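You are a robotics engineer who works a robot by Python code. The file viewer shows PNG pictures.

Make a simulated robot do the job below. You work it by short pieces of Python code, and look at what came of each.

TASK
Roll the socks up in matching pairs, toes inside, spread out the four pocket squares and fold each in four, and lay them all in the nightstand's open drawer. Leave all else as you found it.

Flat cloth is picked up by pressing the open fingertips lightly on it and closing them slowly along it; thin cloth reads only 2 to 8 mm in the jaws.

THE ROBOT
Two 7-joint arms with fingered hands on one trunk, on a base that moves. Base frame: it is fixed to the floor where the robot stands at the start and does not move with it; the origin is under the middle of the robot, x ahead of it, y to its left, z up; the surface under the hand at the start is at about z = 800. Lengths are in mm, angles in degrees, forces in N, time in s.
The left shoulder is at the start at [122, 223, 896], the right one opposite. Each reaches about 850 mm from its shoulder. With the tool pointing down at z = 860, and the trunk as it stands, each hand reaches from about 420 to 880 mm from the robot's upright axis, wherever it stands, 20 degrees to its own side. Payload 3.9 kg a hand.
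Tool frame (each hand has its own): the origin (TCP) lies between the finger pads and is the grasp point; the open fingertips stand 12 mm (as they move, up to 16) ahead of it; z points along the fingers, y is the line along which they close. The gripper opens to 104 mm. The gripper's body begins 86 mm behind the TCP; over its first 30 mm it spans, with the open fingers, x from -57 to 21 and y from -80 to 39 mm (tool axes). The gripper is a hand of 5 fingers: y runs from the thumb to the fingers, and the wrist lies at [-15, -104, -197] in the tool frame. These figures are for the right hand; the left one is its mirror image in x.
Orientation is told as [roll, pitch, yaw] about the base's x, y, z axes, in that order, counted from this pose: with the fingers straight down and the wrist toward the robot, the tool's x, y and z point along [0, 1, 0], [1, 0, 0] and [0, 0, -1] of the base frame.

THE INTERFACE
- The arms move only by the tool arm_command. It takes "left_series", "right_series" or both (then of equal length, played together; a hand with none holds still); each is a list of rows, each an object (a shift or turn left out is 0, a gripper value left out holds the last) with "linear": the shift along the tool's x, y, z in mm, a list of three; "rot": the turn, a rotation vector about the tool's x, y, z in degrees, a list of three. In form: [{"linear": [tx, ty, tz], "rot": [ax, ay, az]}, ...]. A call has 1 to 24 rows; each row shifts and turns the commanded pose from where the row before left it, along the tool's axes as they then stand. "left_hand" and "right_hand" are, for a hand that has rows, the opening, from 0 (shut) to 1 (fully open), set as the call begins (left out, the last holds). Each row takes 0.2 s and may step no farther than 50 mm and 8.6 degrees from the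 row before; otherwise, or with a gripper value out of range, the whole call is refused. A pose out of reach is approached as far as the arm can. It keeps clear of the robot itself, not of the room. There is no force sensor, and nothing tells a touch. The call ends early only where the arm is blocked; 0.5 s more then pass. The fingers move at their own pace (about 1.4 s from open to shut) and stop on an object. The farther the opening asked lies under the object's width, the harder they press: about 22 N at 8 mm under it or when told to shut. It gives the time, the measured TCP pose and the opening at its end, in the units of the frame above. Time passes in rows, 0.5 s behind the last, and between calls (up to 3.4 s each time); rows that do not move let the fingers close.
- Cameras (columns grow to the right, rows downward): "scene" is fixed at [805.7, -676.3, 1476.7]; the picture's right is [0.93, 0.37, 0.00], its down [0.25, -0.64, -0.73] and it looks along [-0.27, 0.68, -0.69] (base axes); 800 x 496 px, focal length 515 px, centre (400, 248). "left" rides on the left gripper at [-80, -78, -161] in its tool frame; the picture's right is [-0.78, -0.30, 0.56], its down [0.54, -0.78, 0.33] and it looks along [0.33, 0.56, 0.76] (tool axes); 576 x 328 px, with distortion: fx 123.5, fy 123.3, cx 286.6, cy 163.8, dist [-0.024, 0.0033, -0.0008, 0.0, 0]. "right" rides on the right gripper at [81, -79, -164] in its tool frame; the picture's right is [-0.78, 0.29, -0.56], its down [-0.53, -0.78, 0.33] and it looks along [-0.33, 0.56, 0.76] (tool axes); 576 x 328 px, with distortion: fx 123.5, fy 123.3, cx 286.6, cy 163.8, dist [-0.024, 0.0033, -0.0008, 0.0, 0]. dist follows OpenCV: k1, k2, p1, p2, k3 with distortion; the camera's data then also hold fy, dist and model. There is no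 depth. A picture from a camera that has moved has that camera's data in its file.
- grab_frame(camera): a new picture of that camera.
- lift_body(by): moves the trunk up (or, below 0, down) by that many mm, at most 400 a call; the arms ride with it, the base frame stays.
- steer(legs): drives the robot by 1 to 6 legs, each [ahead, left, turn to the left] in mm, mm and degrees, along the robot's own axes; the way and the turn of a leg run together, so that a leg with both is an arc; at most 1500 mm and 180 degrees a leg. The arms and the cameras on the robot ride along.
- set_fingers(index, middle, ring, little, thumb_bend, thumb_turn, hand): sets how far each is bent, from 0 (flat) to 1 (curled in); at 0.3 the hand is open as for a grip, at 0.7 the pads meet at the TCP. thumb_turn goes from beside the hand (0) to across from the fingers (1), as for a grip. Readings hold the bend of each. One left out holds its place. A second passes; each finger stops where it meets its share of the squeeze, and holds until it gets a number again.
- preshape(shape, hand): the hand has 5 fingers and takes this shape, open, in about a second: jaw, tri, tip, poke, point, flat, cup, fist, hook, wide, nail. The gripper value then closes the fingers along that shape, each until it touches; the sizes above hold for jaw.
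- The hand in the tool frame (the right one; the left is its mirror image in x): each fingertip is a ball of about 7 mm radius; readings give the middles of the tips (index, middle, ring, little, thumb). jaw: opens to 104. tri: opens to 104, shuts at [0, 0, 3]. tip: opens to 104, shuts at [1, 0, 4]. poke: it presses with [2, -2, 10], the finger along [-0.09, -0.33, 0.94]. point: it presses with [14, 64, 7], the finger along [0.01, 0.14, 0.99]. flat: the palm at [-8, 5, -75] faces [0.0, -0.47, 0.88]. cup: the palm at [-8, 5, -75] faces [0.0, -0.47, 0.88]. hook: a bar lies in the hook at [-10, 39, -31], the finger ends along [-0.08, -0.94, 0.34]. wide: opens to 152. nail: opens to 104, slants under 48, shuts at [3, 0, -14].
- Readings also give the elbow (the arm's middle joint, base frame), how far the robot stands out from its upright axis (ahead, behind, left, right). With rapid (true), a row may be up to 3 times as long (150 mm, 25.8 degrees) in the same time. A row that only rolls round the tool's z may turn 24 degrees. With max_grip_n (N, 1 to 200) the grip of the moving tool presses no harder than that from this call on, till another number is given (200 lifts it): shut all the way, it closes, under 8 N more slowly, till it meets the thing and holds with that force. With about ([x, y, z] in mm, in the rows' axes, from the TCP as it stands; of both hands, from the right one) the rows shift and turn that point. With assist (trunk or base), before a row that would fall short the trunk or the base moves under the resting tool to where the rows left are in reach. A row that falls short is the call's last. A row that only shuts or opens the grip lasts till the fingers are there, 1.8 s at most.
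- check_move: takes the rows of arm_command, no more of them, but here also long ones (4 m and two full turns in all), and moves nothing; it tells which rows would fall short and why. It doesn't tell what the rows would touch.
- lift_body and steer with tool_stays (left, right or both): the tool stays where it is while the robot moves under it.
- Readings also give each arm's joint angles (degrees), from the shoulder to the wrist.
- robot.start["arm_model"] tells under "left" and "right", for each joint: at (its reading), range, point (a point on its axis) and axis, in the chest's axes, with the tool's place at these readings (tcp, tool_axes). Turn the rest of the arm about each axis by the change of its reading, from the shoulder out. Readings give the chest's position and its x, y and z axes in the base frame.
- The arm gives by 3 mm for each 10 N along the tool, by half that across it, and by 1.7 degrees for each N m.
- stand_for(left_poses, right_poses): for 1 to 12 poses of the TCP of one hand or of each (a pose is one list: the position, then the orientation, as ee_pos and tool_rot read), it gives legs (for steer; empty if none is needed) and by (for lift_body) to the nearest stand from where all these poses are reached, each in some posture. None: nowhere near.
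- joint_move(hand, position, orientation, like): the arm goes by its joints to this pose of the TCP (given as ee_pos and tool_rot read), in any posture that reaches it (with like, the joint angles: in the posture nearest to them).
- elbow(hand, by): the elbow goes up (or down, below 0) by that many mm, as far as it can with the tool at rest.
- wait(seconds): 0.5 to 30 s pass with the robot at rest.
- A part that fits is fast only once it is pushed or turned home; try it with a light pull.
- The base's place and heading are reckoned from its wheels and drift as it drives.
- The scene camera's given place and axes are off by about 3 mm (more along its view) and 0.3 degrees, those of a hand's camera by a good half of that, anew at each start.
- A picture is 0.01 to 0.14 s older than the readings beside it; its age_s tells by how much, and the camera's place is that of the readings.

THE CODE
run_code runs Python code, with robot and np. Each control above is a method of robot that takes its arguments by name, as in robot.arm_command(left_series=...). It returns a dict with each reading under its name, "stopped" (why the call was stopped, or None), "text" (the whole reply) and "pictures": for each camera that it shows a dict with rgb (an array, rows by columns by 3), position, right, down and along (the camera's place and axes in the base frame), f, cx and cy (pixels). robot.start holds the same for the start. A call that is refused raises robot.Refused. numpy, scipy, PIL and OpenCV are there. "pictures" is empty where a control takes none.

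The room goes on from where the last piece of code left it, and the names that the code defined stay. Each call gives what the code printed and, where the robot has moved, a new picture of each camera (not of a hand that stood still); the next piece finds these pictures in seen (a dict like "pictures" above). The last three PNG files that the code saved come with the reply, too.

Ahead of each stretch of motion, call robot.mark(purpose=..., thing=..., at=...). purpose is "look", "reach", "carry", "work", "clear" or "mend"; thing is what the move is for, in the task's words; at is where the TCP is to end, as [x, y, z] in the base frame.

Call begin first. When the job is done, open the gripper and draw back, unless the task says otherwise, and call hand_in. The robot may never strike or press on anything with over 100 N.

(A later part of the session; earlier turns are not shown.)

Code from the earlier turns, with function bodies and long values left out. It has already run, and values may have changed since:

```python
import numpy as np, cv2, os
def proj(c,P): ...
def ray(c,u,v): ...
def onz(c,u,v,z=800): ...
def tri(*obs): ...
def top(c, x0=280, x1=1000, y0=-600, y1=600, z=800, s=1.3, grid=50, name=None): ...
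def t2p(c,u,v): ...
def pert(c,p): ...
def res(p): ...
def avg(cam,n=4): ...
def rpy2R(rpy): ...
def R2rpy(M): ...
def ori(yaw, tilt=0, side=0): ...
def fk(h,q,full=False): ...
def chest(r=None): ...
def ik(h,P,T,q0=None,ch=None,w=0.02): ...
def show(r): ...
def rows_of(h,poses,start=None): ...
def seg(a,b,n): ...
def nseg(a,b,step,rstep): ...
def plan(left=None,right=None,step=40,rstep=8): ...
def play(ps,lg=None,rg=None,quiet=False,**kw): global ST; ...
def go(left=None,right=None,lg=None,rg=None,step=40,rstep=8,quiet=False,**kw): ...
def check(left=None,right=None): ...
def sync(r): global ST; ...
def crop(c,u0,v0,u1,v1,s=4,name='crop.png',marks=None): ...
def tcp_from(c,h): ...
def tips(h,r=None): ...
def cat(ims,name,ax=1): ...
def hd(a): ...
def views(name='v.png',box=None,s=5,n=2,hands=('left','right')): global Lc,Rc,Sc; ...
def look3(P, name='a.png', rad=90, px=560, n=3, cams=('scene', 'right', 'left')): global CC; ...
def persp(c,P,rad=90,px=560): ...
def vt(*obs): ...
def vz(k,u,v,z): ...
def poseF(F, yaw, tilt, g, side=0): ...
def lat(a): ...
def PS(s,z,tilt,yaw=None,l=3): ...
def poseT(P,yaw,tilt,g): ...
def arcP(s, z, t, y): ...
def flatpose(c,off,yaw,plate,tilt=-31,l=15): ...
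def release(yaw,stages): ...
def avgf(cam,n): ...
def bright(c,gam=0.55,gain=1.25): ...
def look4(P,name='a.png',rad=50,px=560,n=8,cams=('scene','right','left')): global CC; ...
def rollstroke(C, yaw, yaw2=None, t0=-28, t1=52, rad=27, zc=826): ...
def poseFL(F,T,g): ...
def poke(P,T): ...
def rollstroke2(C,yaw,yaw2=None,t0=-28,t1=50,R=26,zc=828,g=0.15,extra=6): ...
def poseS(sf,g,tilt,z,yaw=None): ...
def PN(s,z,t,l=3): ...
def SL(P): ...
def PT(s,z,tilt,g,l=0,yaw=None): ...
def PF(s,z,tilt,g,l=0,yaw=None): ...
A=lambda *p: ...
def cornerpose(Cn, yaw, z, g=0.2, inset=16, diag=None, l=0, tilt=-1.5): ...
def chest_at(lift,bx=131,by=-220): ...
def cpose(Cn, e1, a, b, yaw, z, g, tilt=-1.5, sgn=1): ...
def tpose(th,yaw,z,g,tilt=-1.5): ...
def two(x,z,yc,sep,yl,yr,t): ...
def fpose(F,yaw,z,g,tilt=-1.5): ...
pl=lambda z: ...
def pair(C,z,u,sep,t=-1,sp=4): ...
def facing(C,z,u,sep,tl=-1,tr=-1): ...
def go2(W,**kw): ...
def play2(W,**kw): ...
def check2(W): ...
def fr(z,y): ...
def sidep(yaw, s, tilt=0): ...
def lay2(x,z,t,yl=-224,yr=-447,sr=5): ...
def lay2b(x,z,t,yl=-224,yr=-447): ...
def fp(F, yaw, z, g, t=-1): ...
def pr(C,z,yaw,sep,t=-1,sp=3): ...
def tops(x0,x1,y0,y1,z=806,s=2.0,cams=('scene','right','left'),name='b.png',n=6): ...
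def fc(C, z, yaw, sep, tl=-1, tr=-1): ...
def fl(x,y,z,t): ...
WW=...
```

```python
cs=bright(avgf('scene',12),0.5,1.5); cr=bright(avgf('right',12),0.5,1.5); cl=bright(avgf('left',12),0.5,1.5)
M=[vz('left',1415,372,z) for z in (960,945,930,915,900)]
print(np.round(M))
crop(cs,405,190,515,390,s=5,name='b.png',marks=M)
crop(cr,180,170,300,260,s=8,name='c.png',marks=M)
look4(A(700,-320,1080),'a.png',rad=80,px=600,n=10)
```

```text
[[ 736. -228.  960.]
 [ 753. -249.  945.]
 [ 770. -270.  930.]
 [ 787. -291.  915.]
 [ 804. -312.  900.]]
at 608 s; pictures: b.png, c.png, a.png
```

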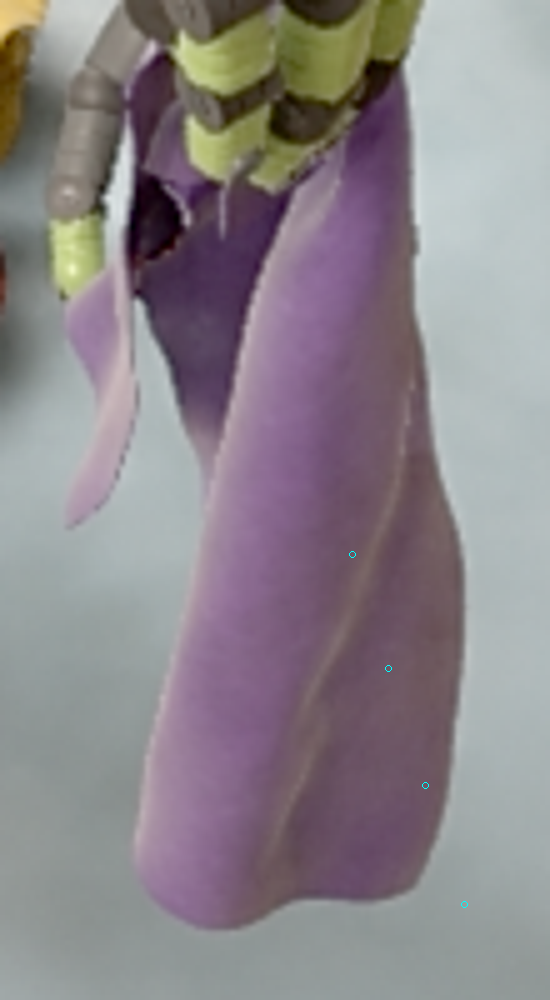

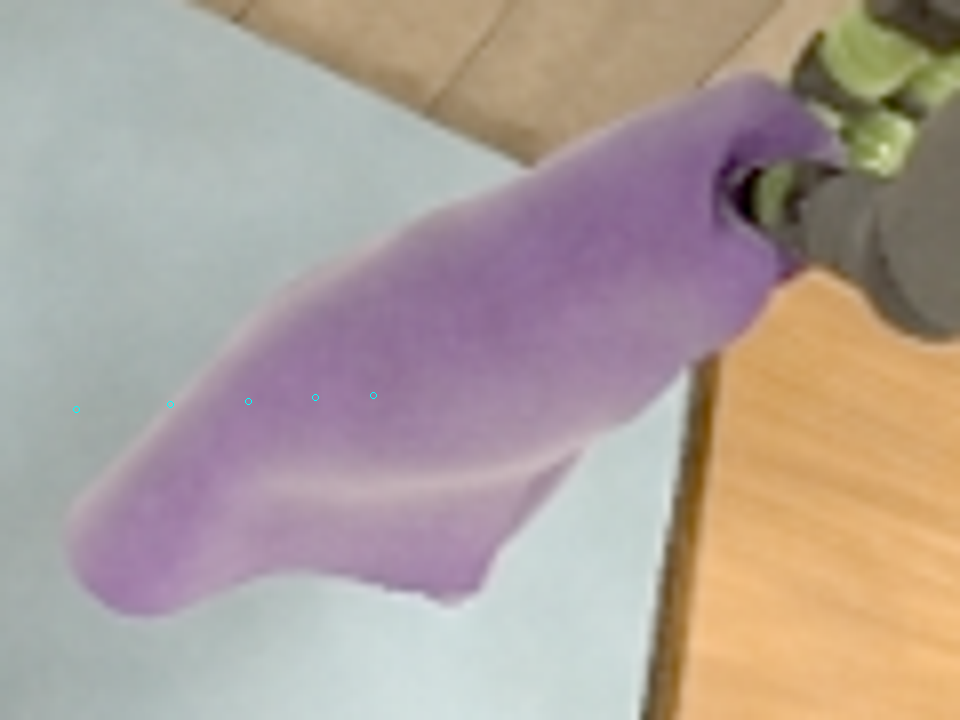

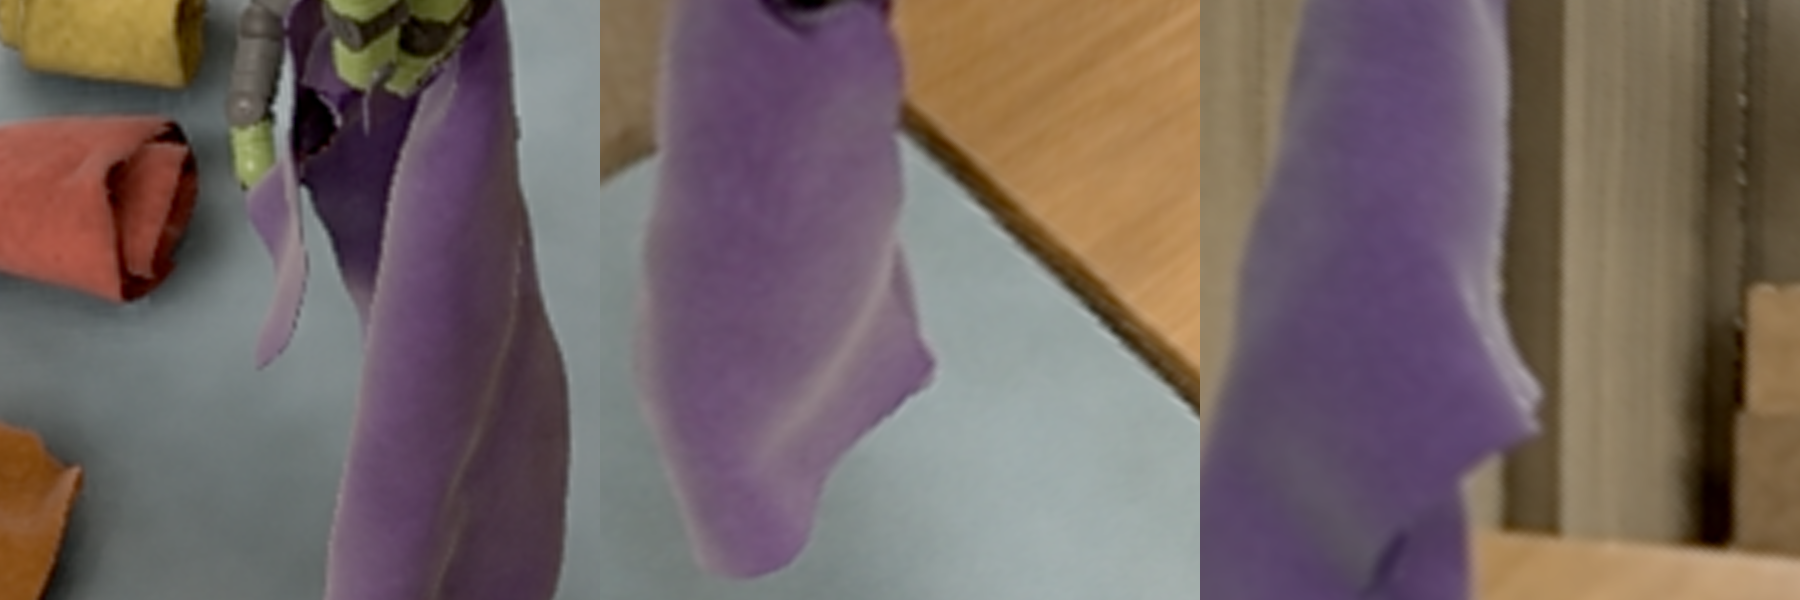

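```python
robot.mark(purpose='reach',thing='purple pocket square',at=[745,-215,975])
WW=[((A(745,-215,975),sidep(0,-85)),(A(695,-320,1222),ori(-40,-25)))]
if check2(WW):
    go2(WW,lg=.45,rstep=6,step=20)
    robot.wait(seconds=1.0)
```

```text
every row is in reach
left fingertips at the last pose, as now bent (base frame): [[776.0, -220.0, 981.0], [777.0, -218.0, 964.0], [777.0, -213.0, 948.0], [779.0, -199.0, 933.0], [715.0, -217.0, 975.0]]
right fingertips at the last pose, as now bent (base frame): [[702.0, -318.0, 1218.0], [691.0, -330.0, 1217.0], [678.0, -341.0, 1221.0], [665.0, -351.0, 1232.0], [687.0, -314.0, 1212.0]]
t 609.4 stopped None
left [746.4, -214.8, 974.0] [-85.0, 0.0, -0.3] w 47.2 err [ 1.4  0.2 -1. ] bend [0.52, 0.52, 0.52, 0.52, 0.5, 1.0] q [91, 37, -104, 85, 70, 14, 104]
right [696.0, -319.2, 1221.0] [0.1, -25.0, -39.9] w 0.0 err [ 1.   0.8 -1. ] bend [0.7, 0.71, 0.72, 0.72, 0.68, 1.0] q [133, 12, -94, 79, 61, -112, 90]
at 611 s; pictures: scene, right, left
```

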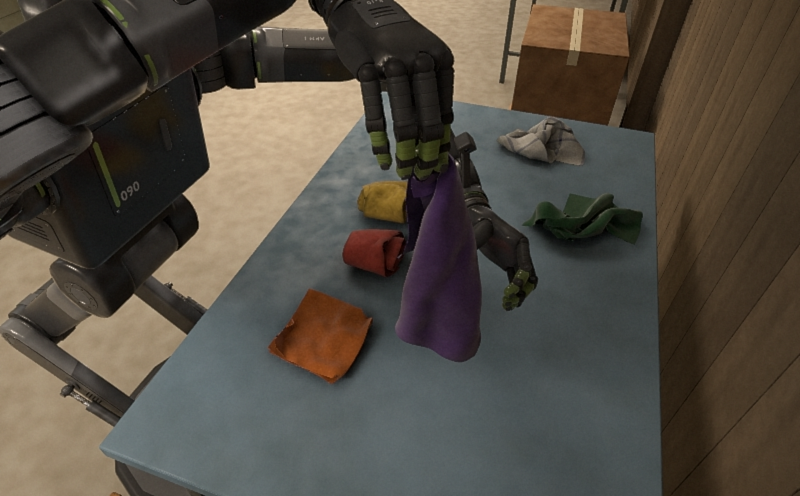

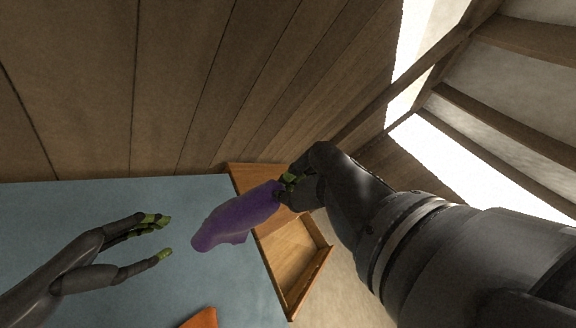

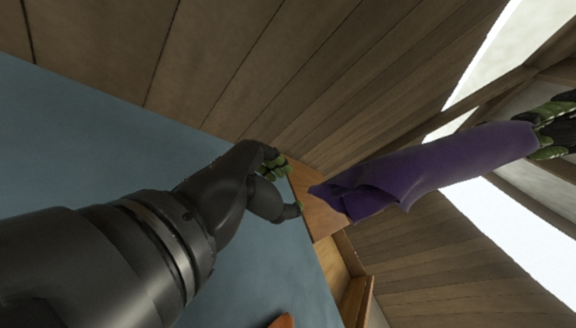

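```python
look4(A(745,-305,990),'a.png',rad=90,px=660,n=8)
```

```text
at 611 s; pictures: a.png
```

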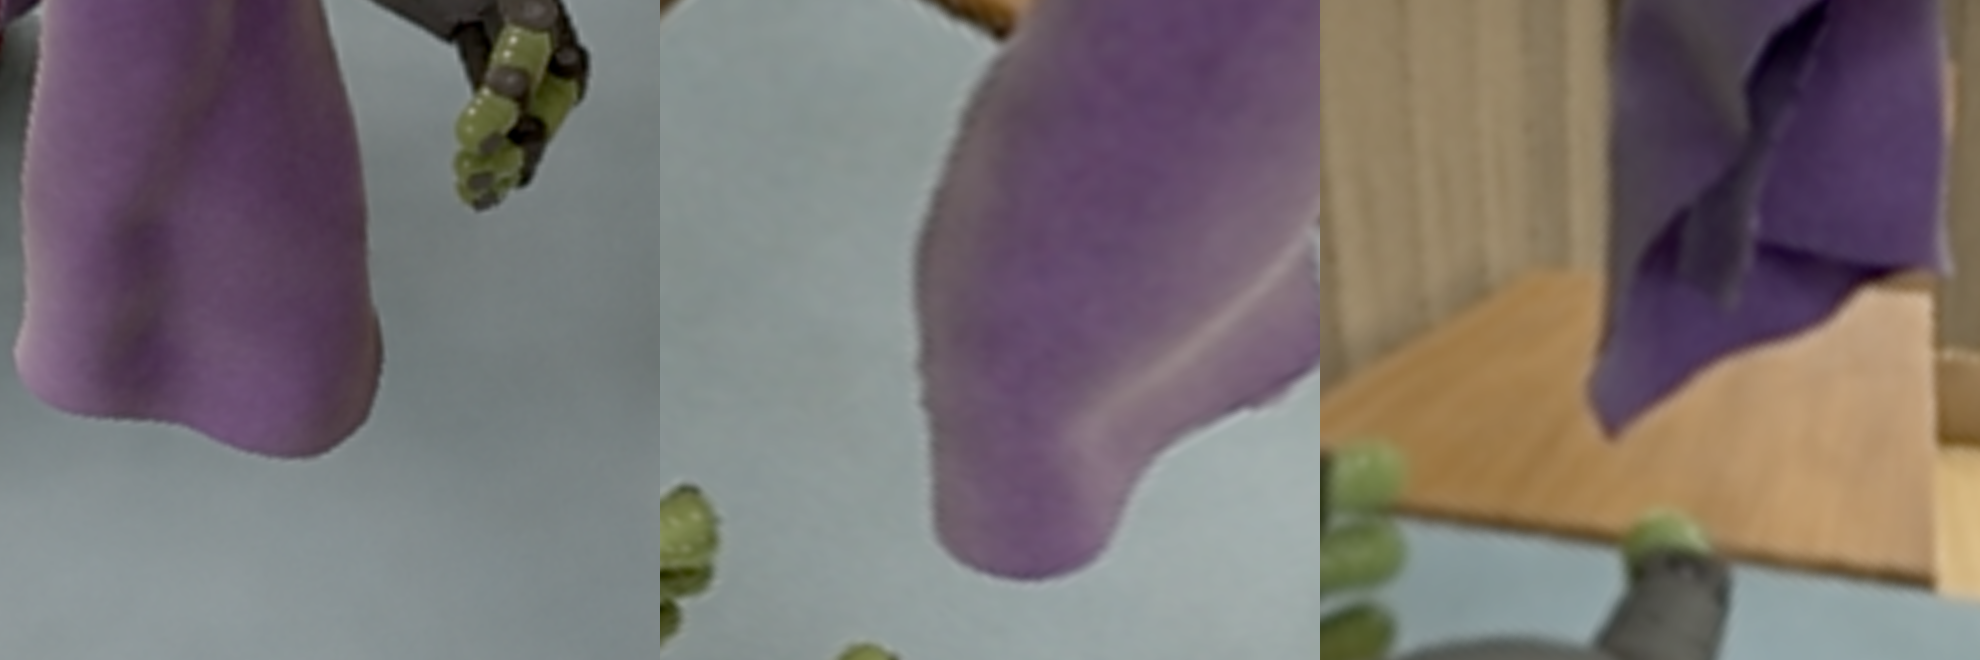

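```python
for z in (985,975,965,955,945): print(z,np.round(vz('left',1610,438,z)), np.round(vz('left',1590,392,z+8)))
cs=bright(avgf('scene',10),0.5,1.5); cl=bright(avgf('left',12),0.45,1.6)
M=[vz('left',1610,438,z) for z in (985,975,965,955,945)]
crop(cs,385,240,545,380,s=6,name='b.png',marks=M)
crop(cl,295,160,425,240,s=10,name='c.png')
```

```text
985 [ 734. -243.  985.] [ 741. -248.  993.]
975 [ 742. -265.  975.] [ 750. -272.  983.]
965 [ 750. -287.  965.] [ 760. -298.  973.]
955 [ 758. -308.  955.] [ 770. -322.  963.]
945 [ 766. -330.  945.] [ 779. -347.  953.]
at 611 s; pictures: b.png, c.png
```

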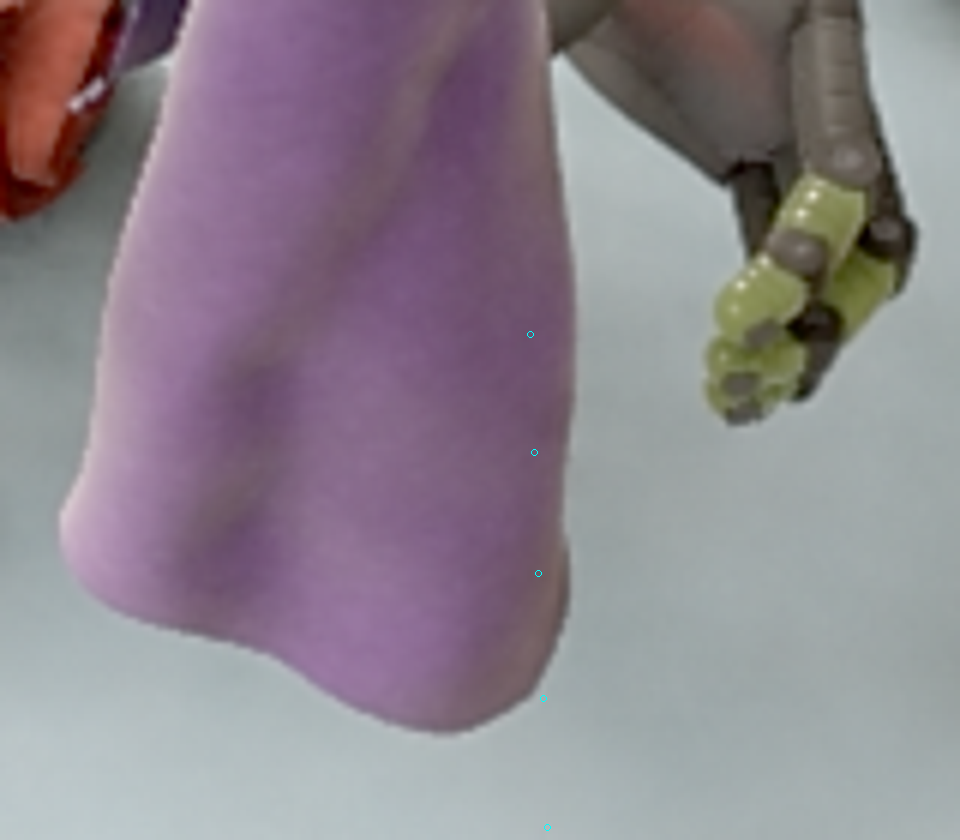

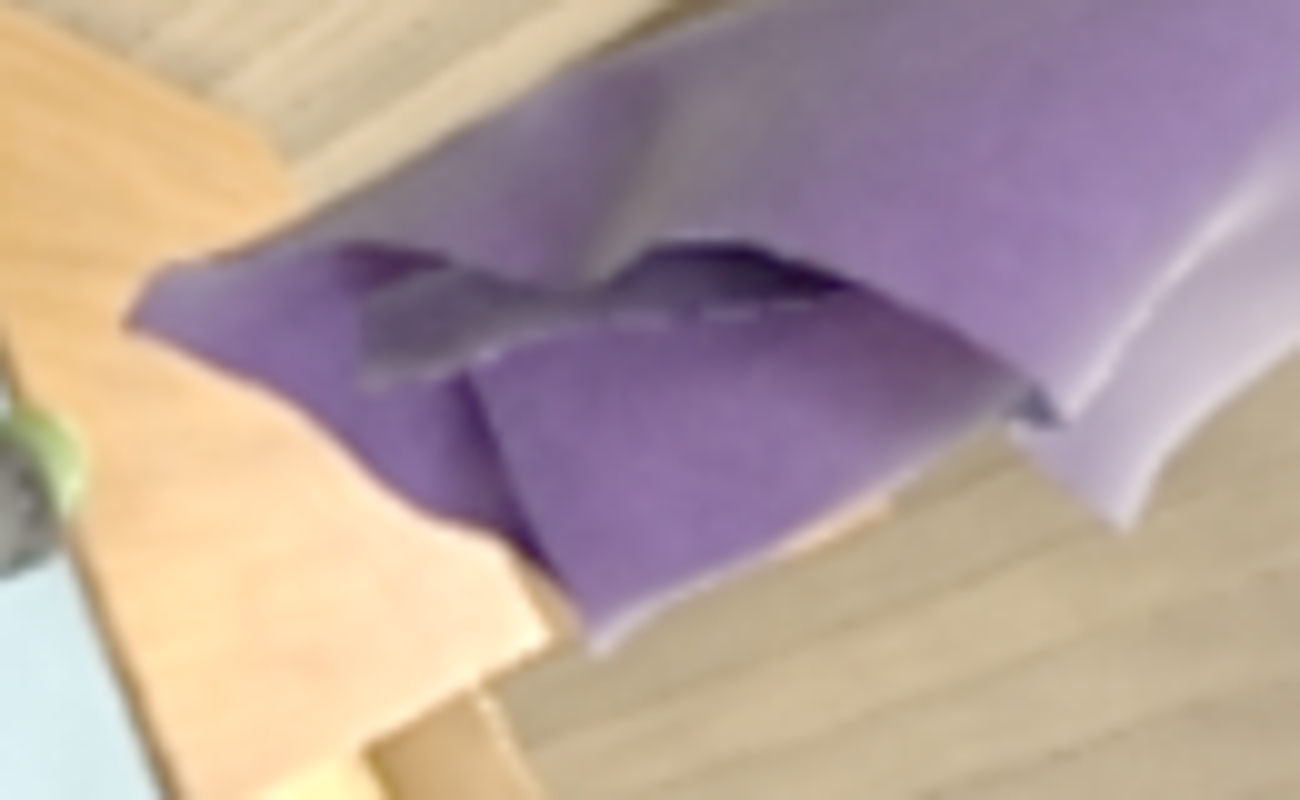

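```python
robot.mark(purpose='reach',thing='purple pocket square',at=[757,-303,978])
T=sidep(-8,-100)
W=[(A(758,-265,974),T),(A(756,-303,978),T)]
r=check(left=W)
go(left=W,step=[25,12],quiet=True)
look4(A(755,-305,980),'b.png',rad=55,px=520,n=5)
```

```text
every row is in reach
left fingertips at the last pose, as now bent (base frame): [[786.0, -310.0, 985.0], [787.0, -313.0, 968.0], [787.0, -312.0, 951.0], [790.0, -303.0, 934.0], [726.0, -301.0, 978.0]]
at 613 s; pictures: scene, left, b.png
```

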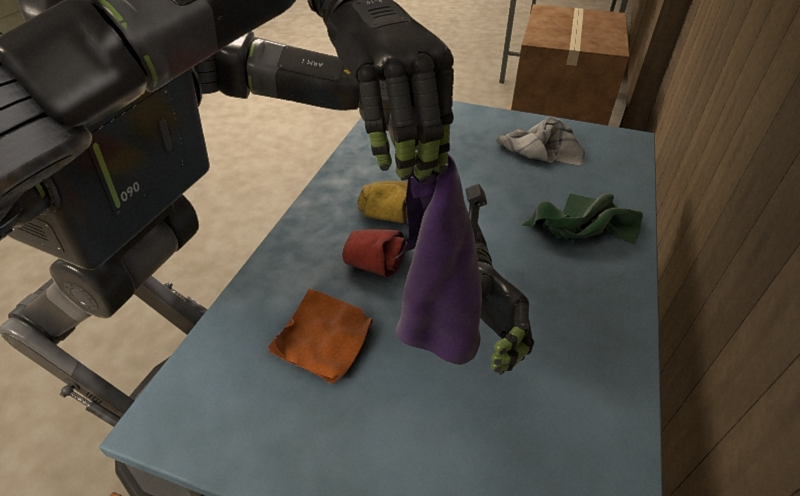

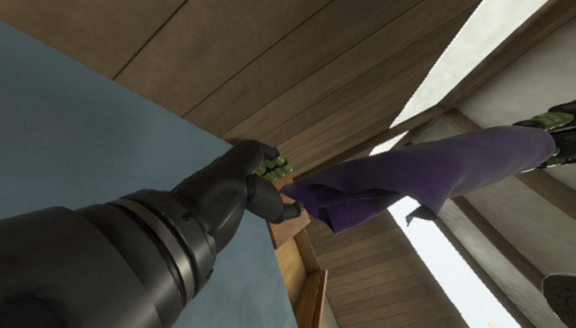

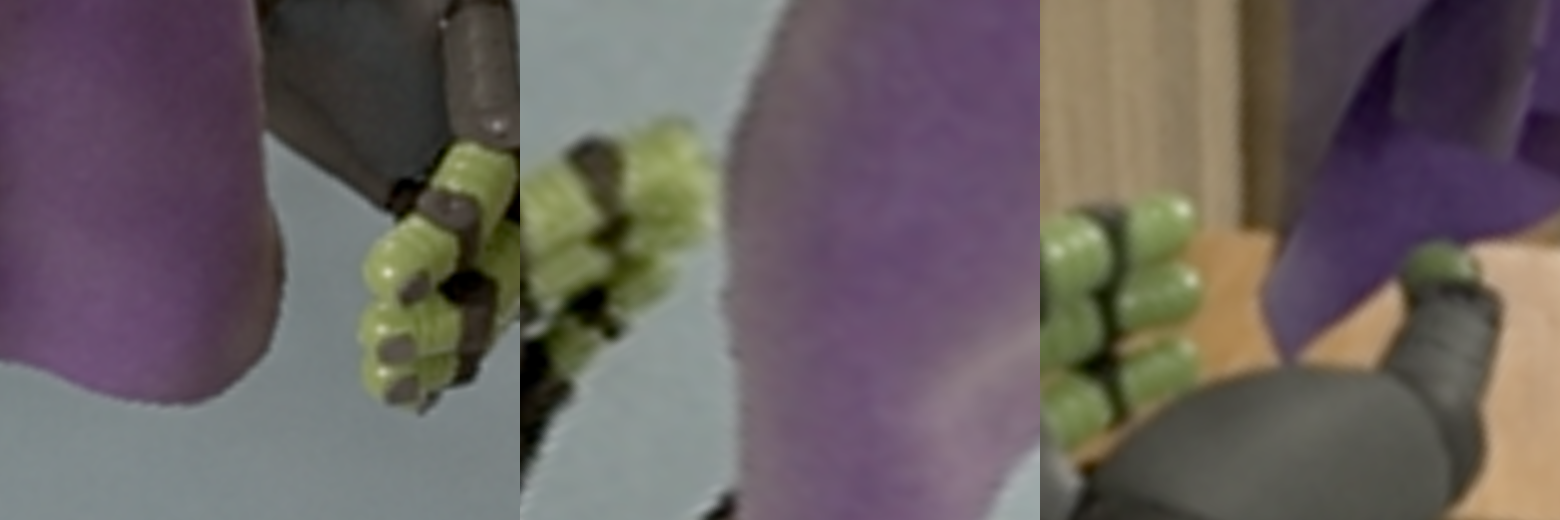

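```python
for z in (975,968,961,954,947,940): print(z,np.round(vz('left',1292,362,z)),np.round(vz('left',1262,292,z+12)))
for z in (1000,985,970,955): print(z,np.round(vz('scene',283,275,z)),np.round(vz('scene',185,405,z)))
```

```text
975 [ 743. -258.  975.] [ 748. -257.  987.]
968 [ 749. -276.  968.] [ 755. -280.  980.]
961 [ 754. -294.  961.] [ 763. -303.  973.]
954 [ 759. -312.  954.] [ 770. -326.  966.]
947 [ 764. -330.  947.] [ 778. -349.  959.]
940 [ 769. -348.  940.] [ 785. -372.  952.]
1000 [ 762. -323. 1000.] [ 747. -357. 1000.]
985 [ 761. -312.  985.] [ 746. -347.  985.]
970 [ 759. -301.  970.] [ 744. -337.  970.]
955 [ 758. -290.  955.] [ 742. -327.  955.]
at 613 s; pictures: none, as the robot has not moved
```

```python
T=sidep(-8,-100)
rows=[(A(757,-303-min(8,3*i),977),T) for i in range(1,8)]
play(dict(left=rows),lg=0,max_grip_n=7,quiet=True)
look4(A(755,-305,980),'b.png',rad=55,px=520,n=5)
```

```text
at 617 s; pictures: scene, left, b.png
```

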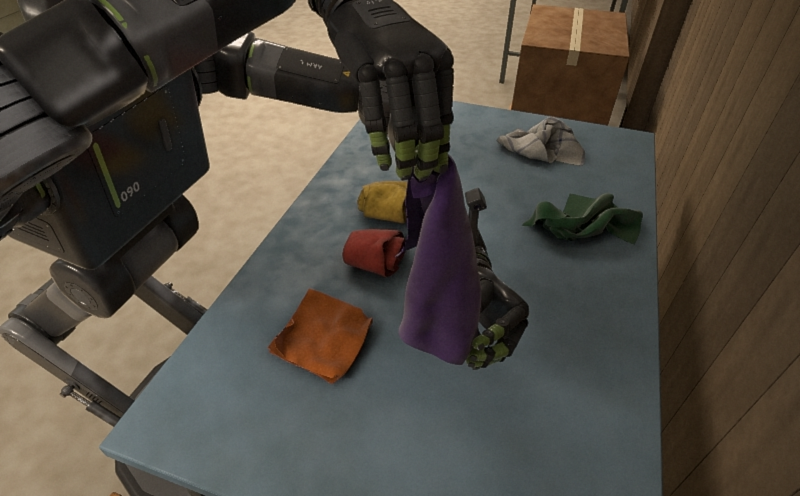

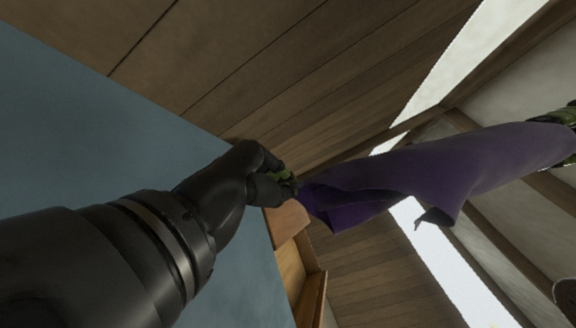

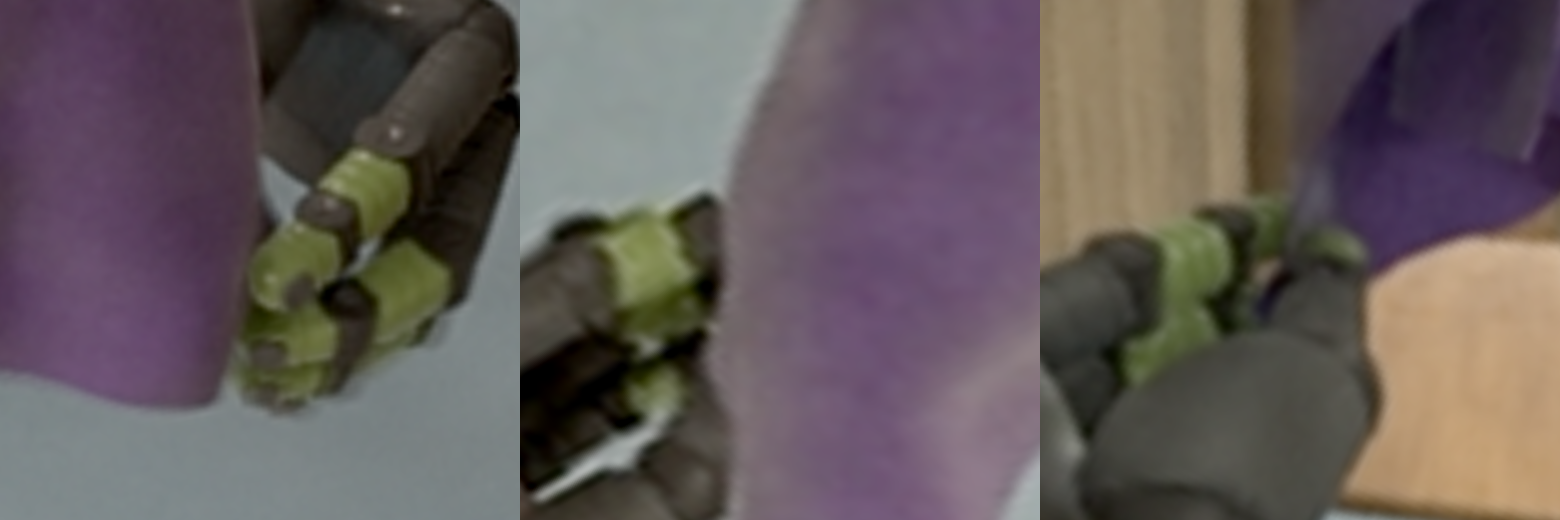

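```python
robot.mark(purpose='work',thing='purple pocket square',at=[725,-235,1100])
WW=[((A(748,-262,1020),sidep(-5,-75,-5)),(A(695,-380,1190),ori(-25,-22))),((A(725,-235,1100),sidep(0,-40,-12)),(A(700,-440,1100),ori(-5,-15)))]
if check2(WW):
    go2(WW,step=26,quiet=True)
    look4(A(715,-330,1020),'a.png',rad=170,px=620,n=3)
```

```text
every row is in reach
left fingertips at the last pose, as now bent (base frame): [[731.0, -242.0, 1102.0], [729.0, -228.0, 1089.0], [726.0, -215.0, 1082.0], [725.0, -194.0, 1081.0], [720.0, -237.0, 1095.0]]
right fingertips at the last pose, as now bent (base frame): [[704.0, -434.0, 1096.0], [702.0, -451.0, 1094.0], [698.0, -467.0, 1099.0], [696.0, -483.0, 1111.0], [690.0, -441.0, 1093.0]]
at 620 s; pictures: scene, right, left, a.png
```

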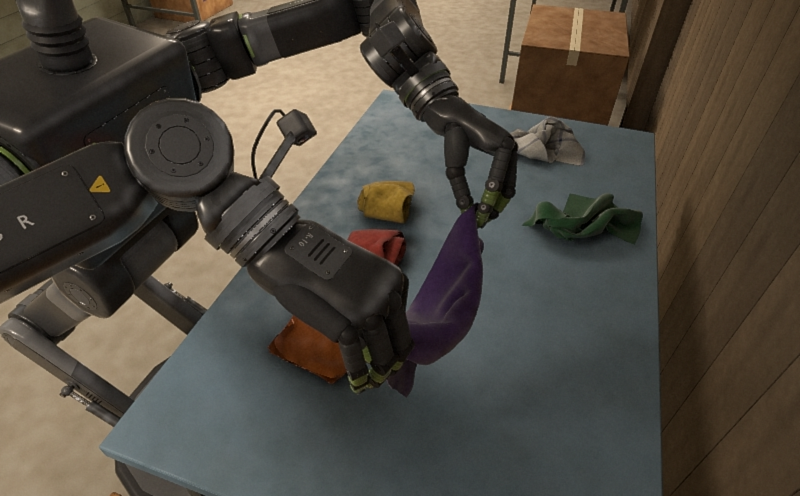

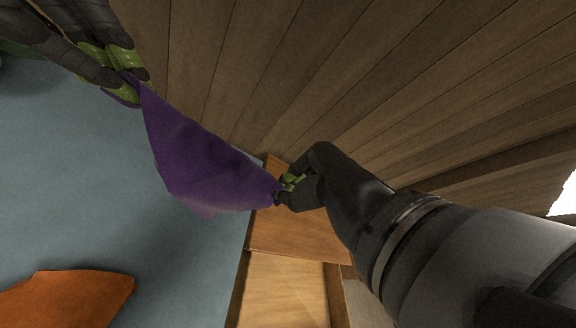

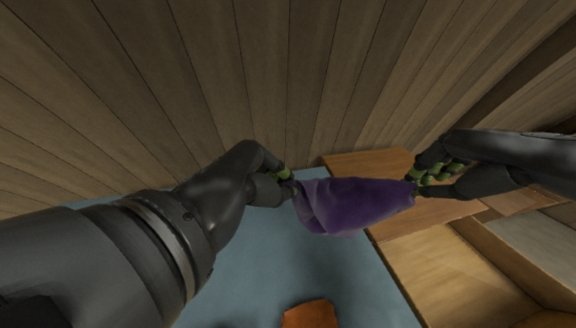

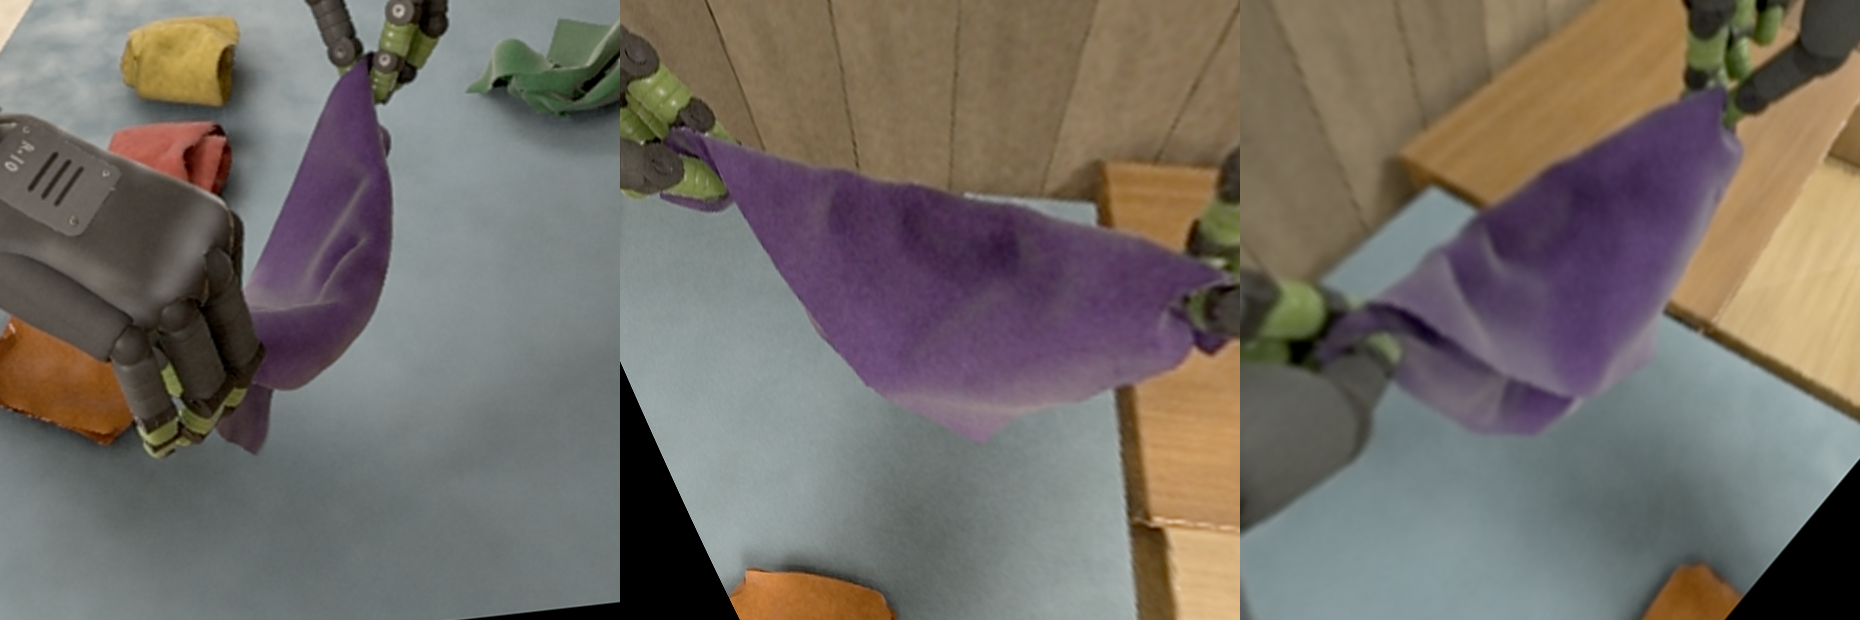

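```python
robot.mark(purpose='work',thing='purple pocket square',at=[720,-260,1205])
WW=[((A(722,-250,1170),sidep(0,-15,-20)),(A(700,-405,1035),sidep(0,20,-10)))]
go2(WW,step=26,quiet=True)
L=(A(720,-260,1205),sidep(0,-5,-25))
WW=[((A(721,-255,1188),sidep(0,-10,-22)),(A(697,-412,1025),sidep(0,28,-8))),(L,(A(690,-430,1005),sidep(0,40,-4))),(L,(A(675,-440,960),sidep(0,62)))]
if check2(WW):
    go2(WW,rg=.5,step=[5,12,20])
    robot.wait(seconds=1.0)
```

```text
every row is in reach
left fingertips at the last pose, as now bent (base frame): [[727.0, -267.0, 1203.0], [725.0, -248.0, 1201.0], [722.0, -233.0, 1201.0], [718.0, -216.0, 1213.0], [716.0, -259.0, 1199.0]]
right fingertips at the last pose, as now bent (base frame): [[678.0, -434.0, 962.0], [677.0, -441.0, 947.0], [676.0, -453.0, 935.0], [678.0, -471.0, 927.0], [663.0, -437.0, 956.0]]
t 624.3 stopped None
left [721.1, -259.5, 1204.6] [-5.3, -24.7, 2.2] w 0.0 err [ 1.1  0.5 -0.4] bend [0.7, 0.71, 0.72, 0.72, 0.7, 1.0] q [131, 11, -94, 82, 65, -76, 78]
right [676.6, -440.4, 959.3] [62.0, 0.3, -0.1] w 51.5 err [ 1.6 -0.4 -0.7] bend [0.5, 0.5, 0.5, 0.5, 0.51, 1.0] q [82, 70, -83, 98, 133, -27, 18]
at 625 s; pictures: scene, right, left
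```

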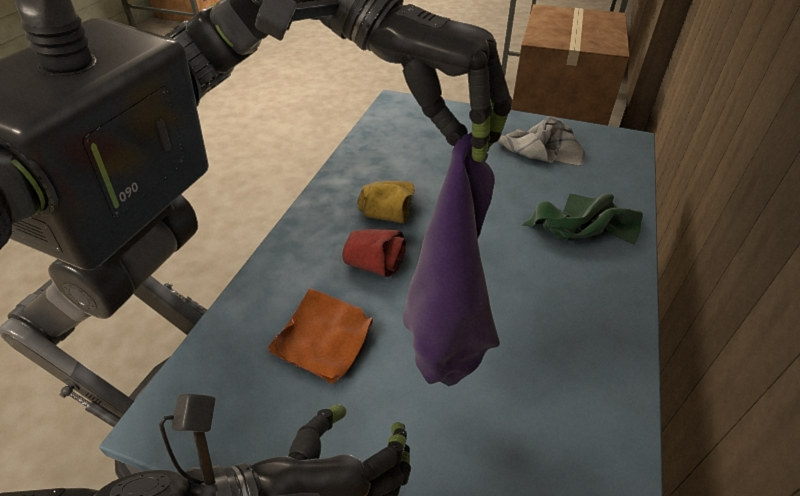

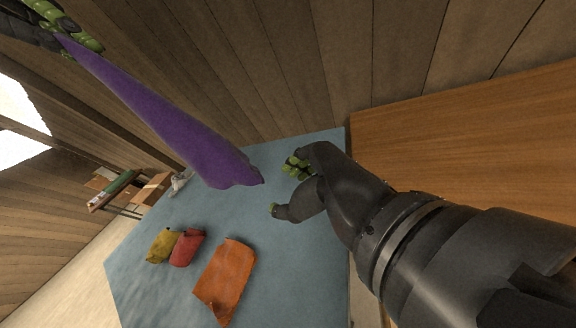

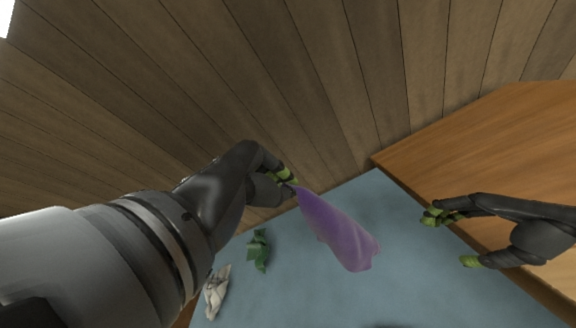

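```python
look4(A(720,-270,1010),'a.png',rad=210,px=660,n=8)
```

```text
at 630 s; pictures: a.png
```

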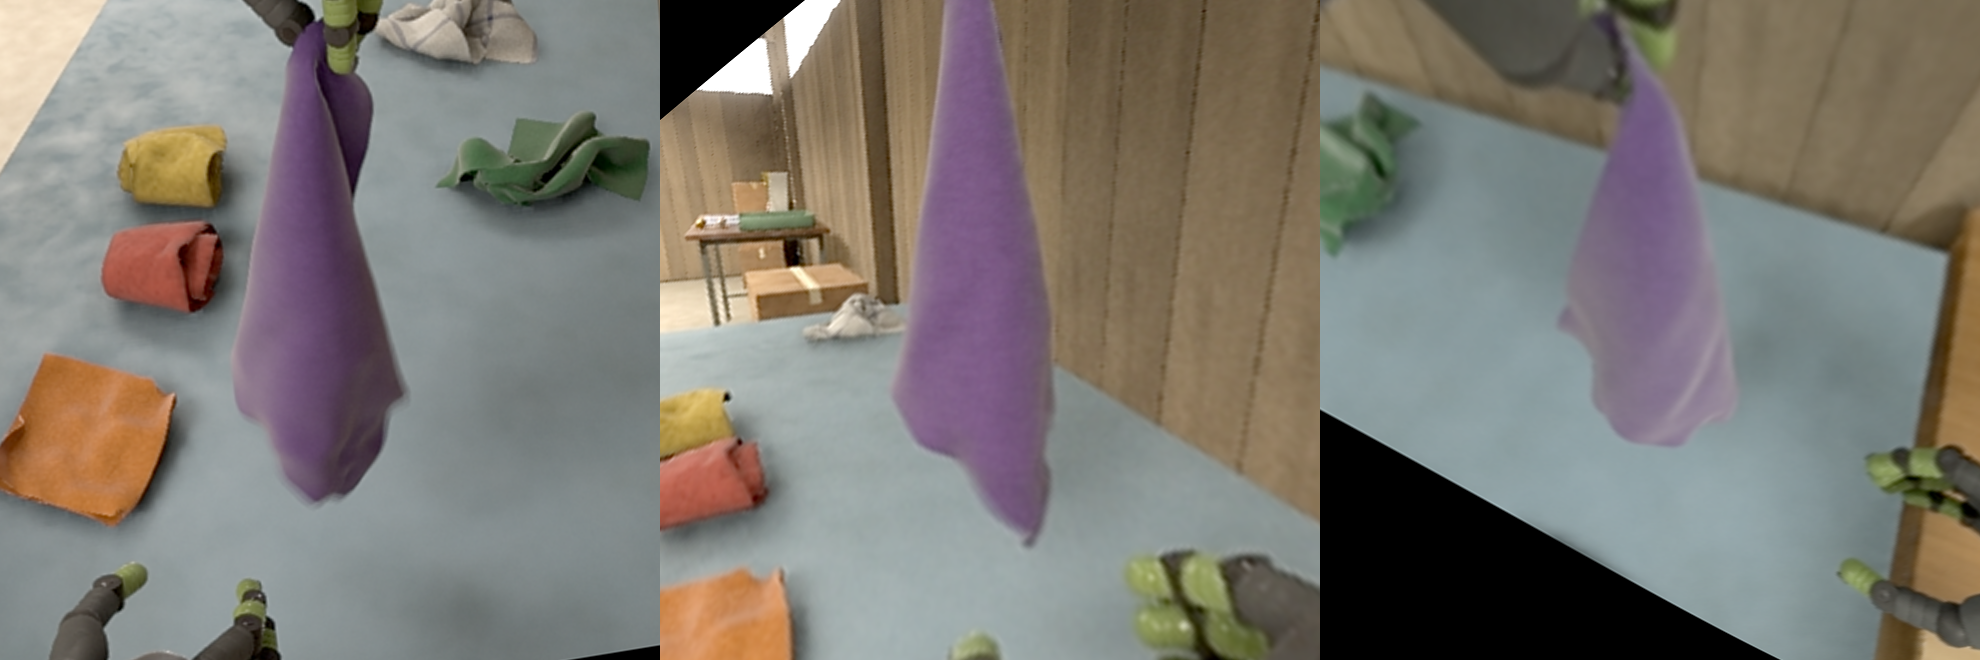

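```python
look4(A(722,-262,1170),'a.png',rad=65,px=600,n=10)
look4(A(725,-265,930),'b.png',rad=100,px=600,n=10)
```

```text
at 630 s; pictures: a.png, b.png
```

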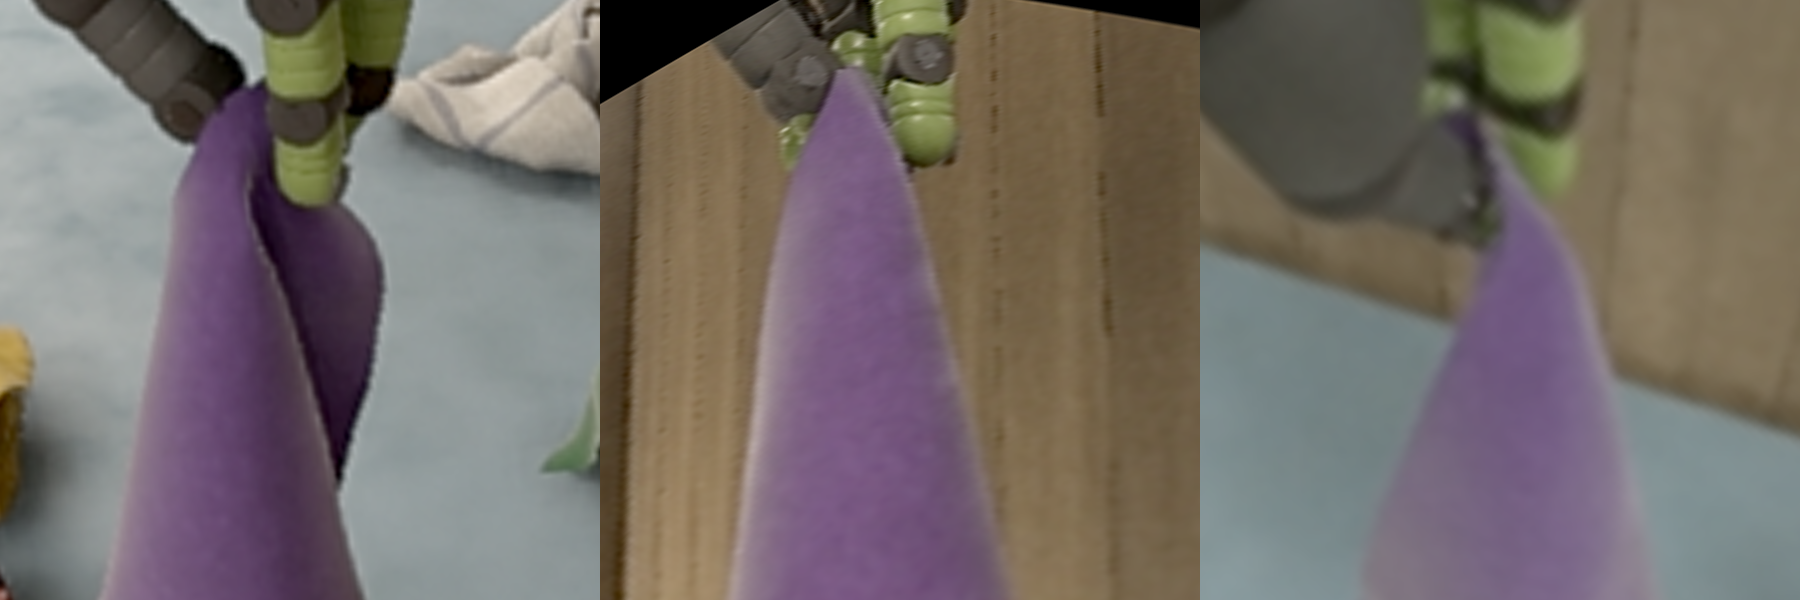

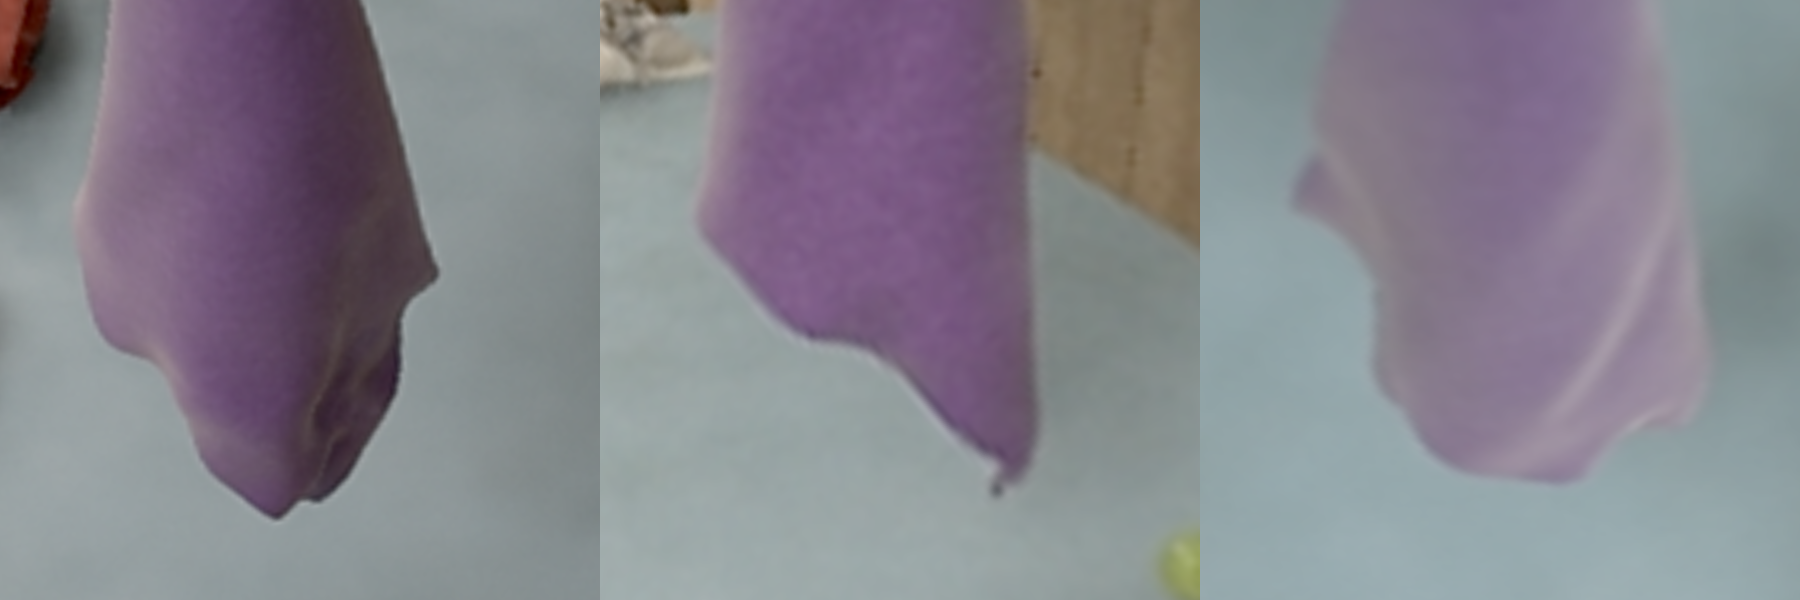

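```python
robot.mark(purpose='work',thing='purple pocket square',at=[680,-285,1200])
WW=[((A(700,-272,1203),sidep(-55,10,-22)),(A(690,-435,965),sidep(20,62))),((A(680,-285,1200),sidep(-110,25,-18)),(A(705,-420,970),sidep(40,62)))]
if check2(WW):
    go2(WW,rg=.42,rstep=7)
    robot.wait(seconds=1.0)
```

```text
every row is in reach
left fingertips at the last pose, as now bent (base frame): [[675.0, -288.0, 1194.0], [692.0, -292.0, 1202.0], [704.0, -293.0, 1210.0], [714.0, -295.0, 1229.0], [686.0, -280.0, 1196.0]]
right fingertips at the last pose, as now bent (base frame): [[727.0, -394.0, 972.0], [732.0, -400.0, 957.0], [740.0, -408.0, 944.0], [752.0, -421.0, 937.0], [678.0, -440.0, 968.0]]
t 634.1 stopped None
left [681.1, -285.0, 1199.8] [26.0, -16.4, -117.8] w 0.0 err [ 1.1  0.  -0.2] bend [0.7, 0.71, 0.72, 0.72, 0.7, 1.0] q [109, 10, -60, 51, 122, -81, -71]
right [706.3, -420.7, 968.9] [62.2, 0.0, 40.1] w 44.2 err [ 1.3 -0.7 -1.1] bend [0.53, 0.53, 0.53, 0.53, 0.52, 1.0] q [84, 36, -70, 41, 142, -87, -16]
at 635 s; pictures: scene, right, left
```

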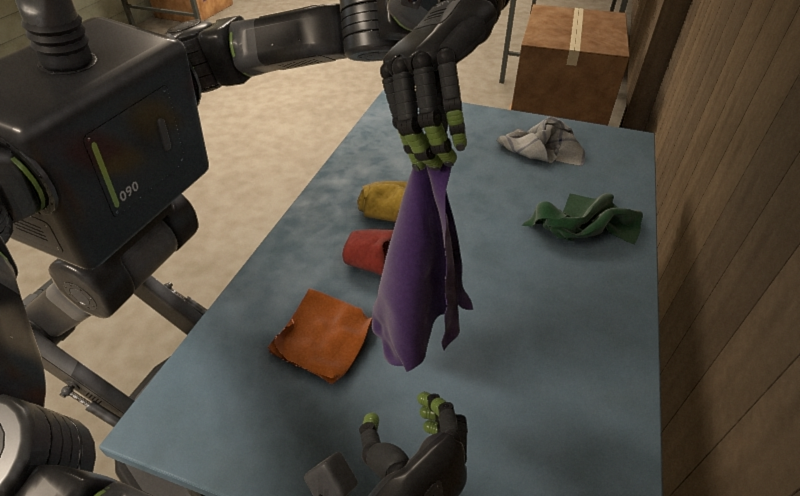

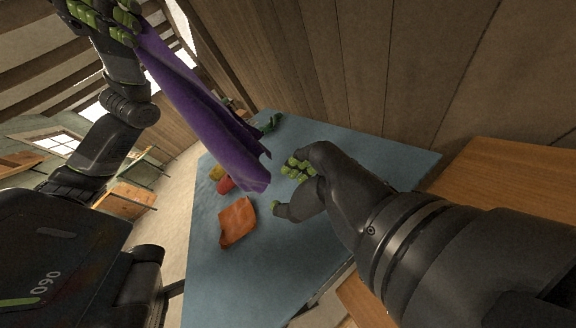

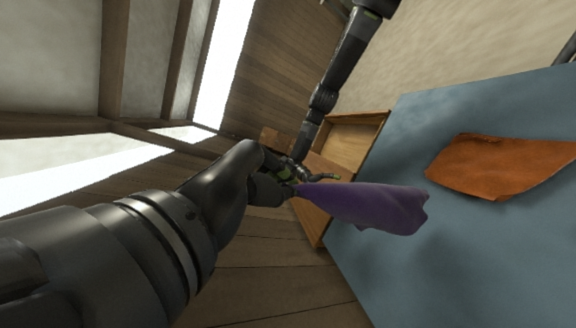

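```python
look4(A(670,-300,950),'a.png',rad=110,px=660,n=8)
```

```text
at 635 s; pictures: a.png
```

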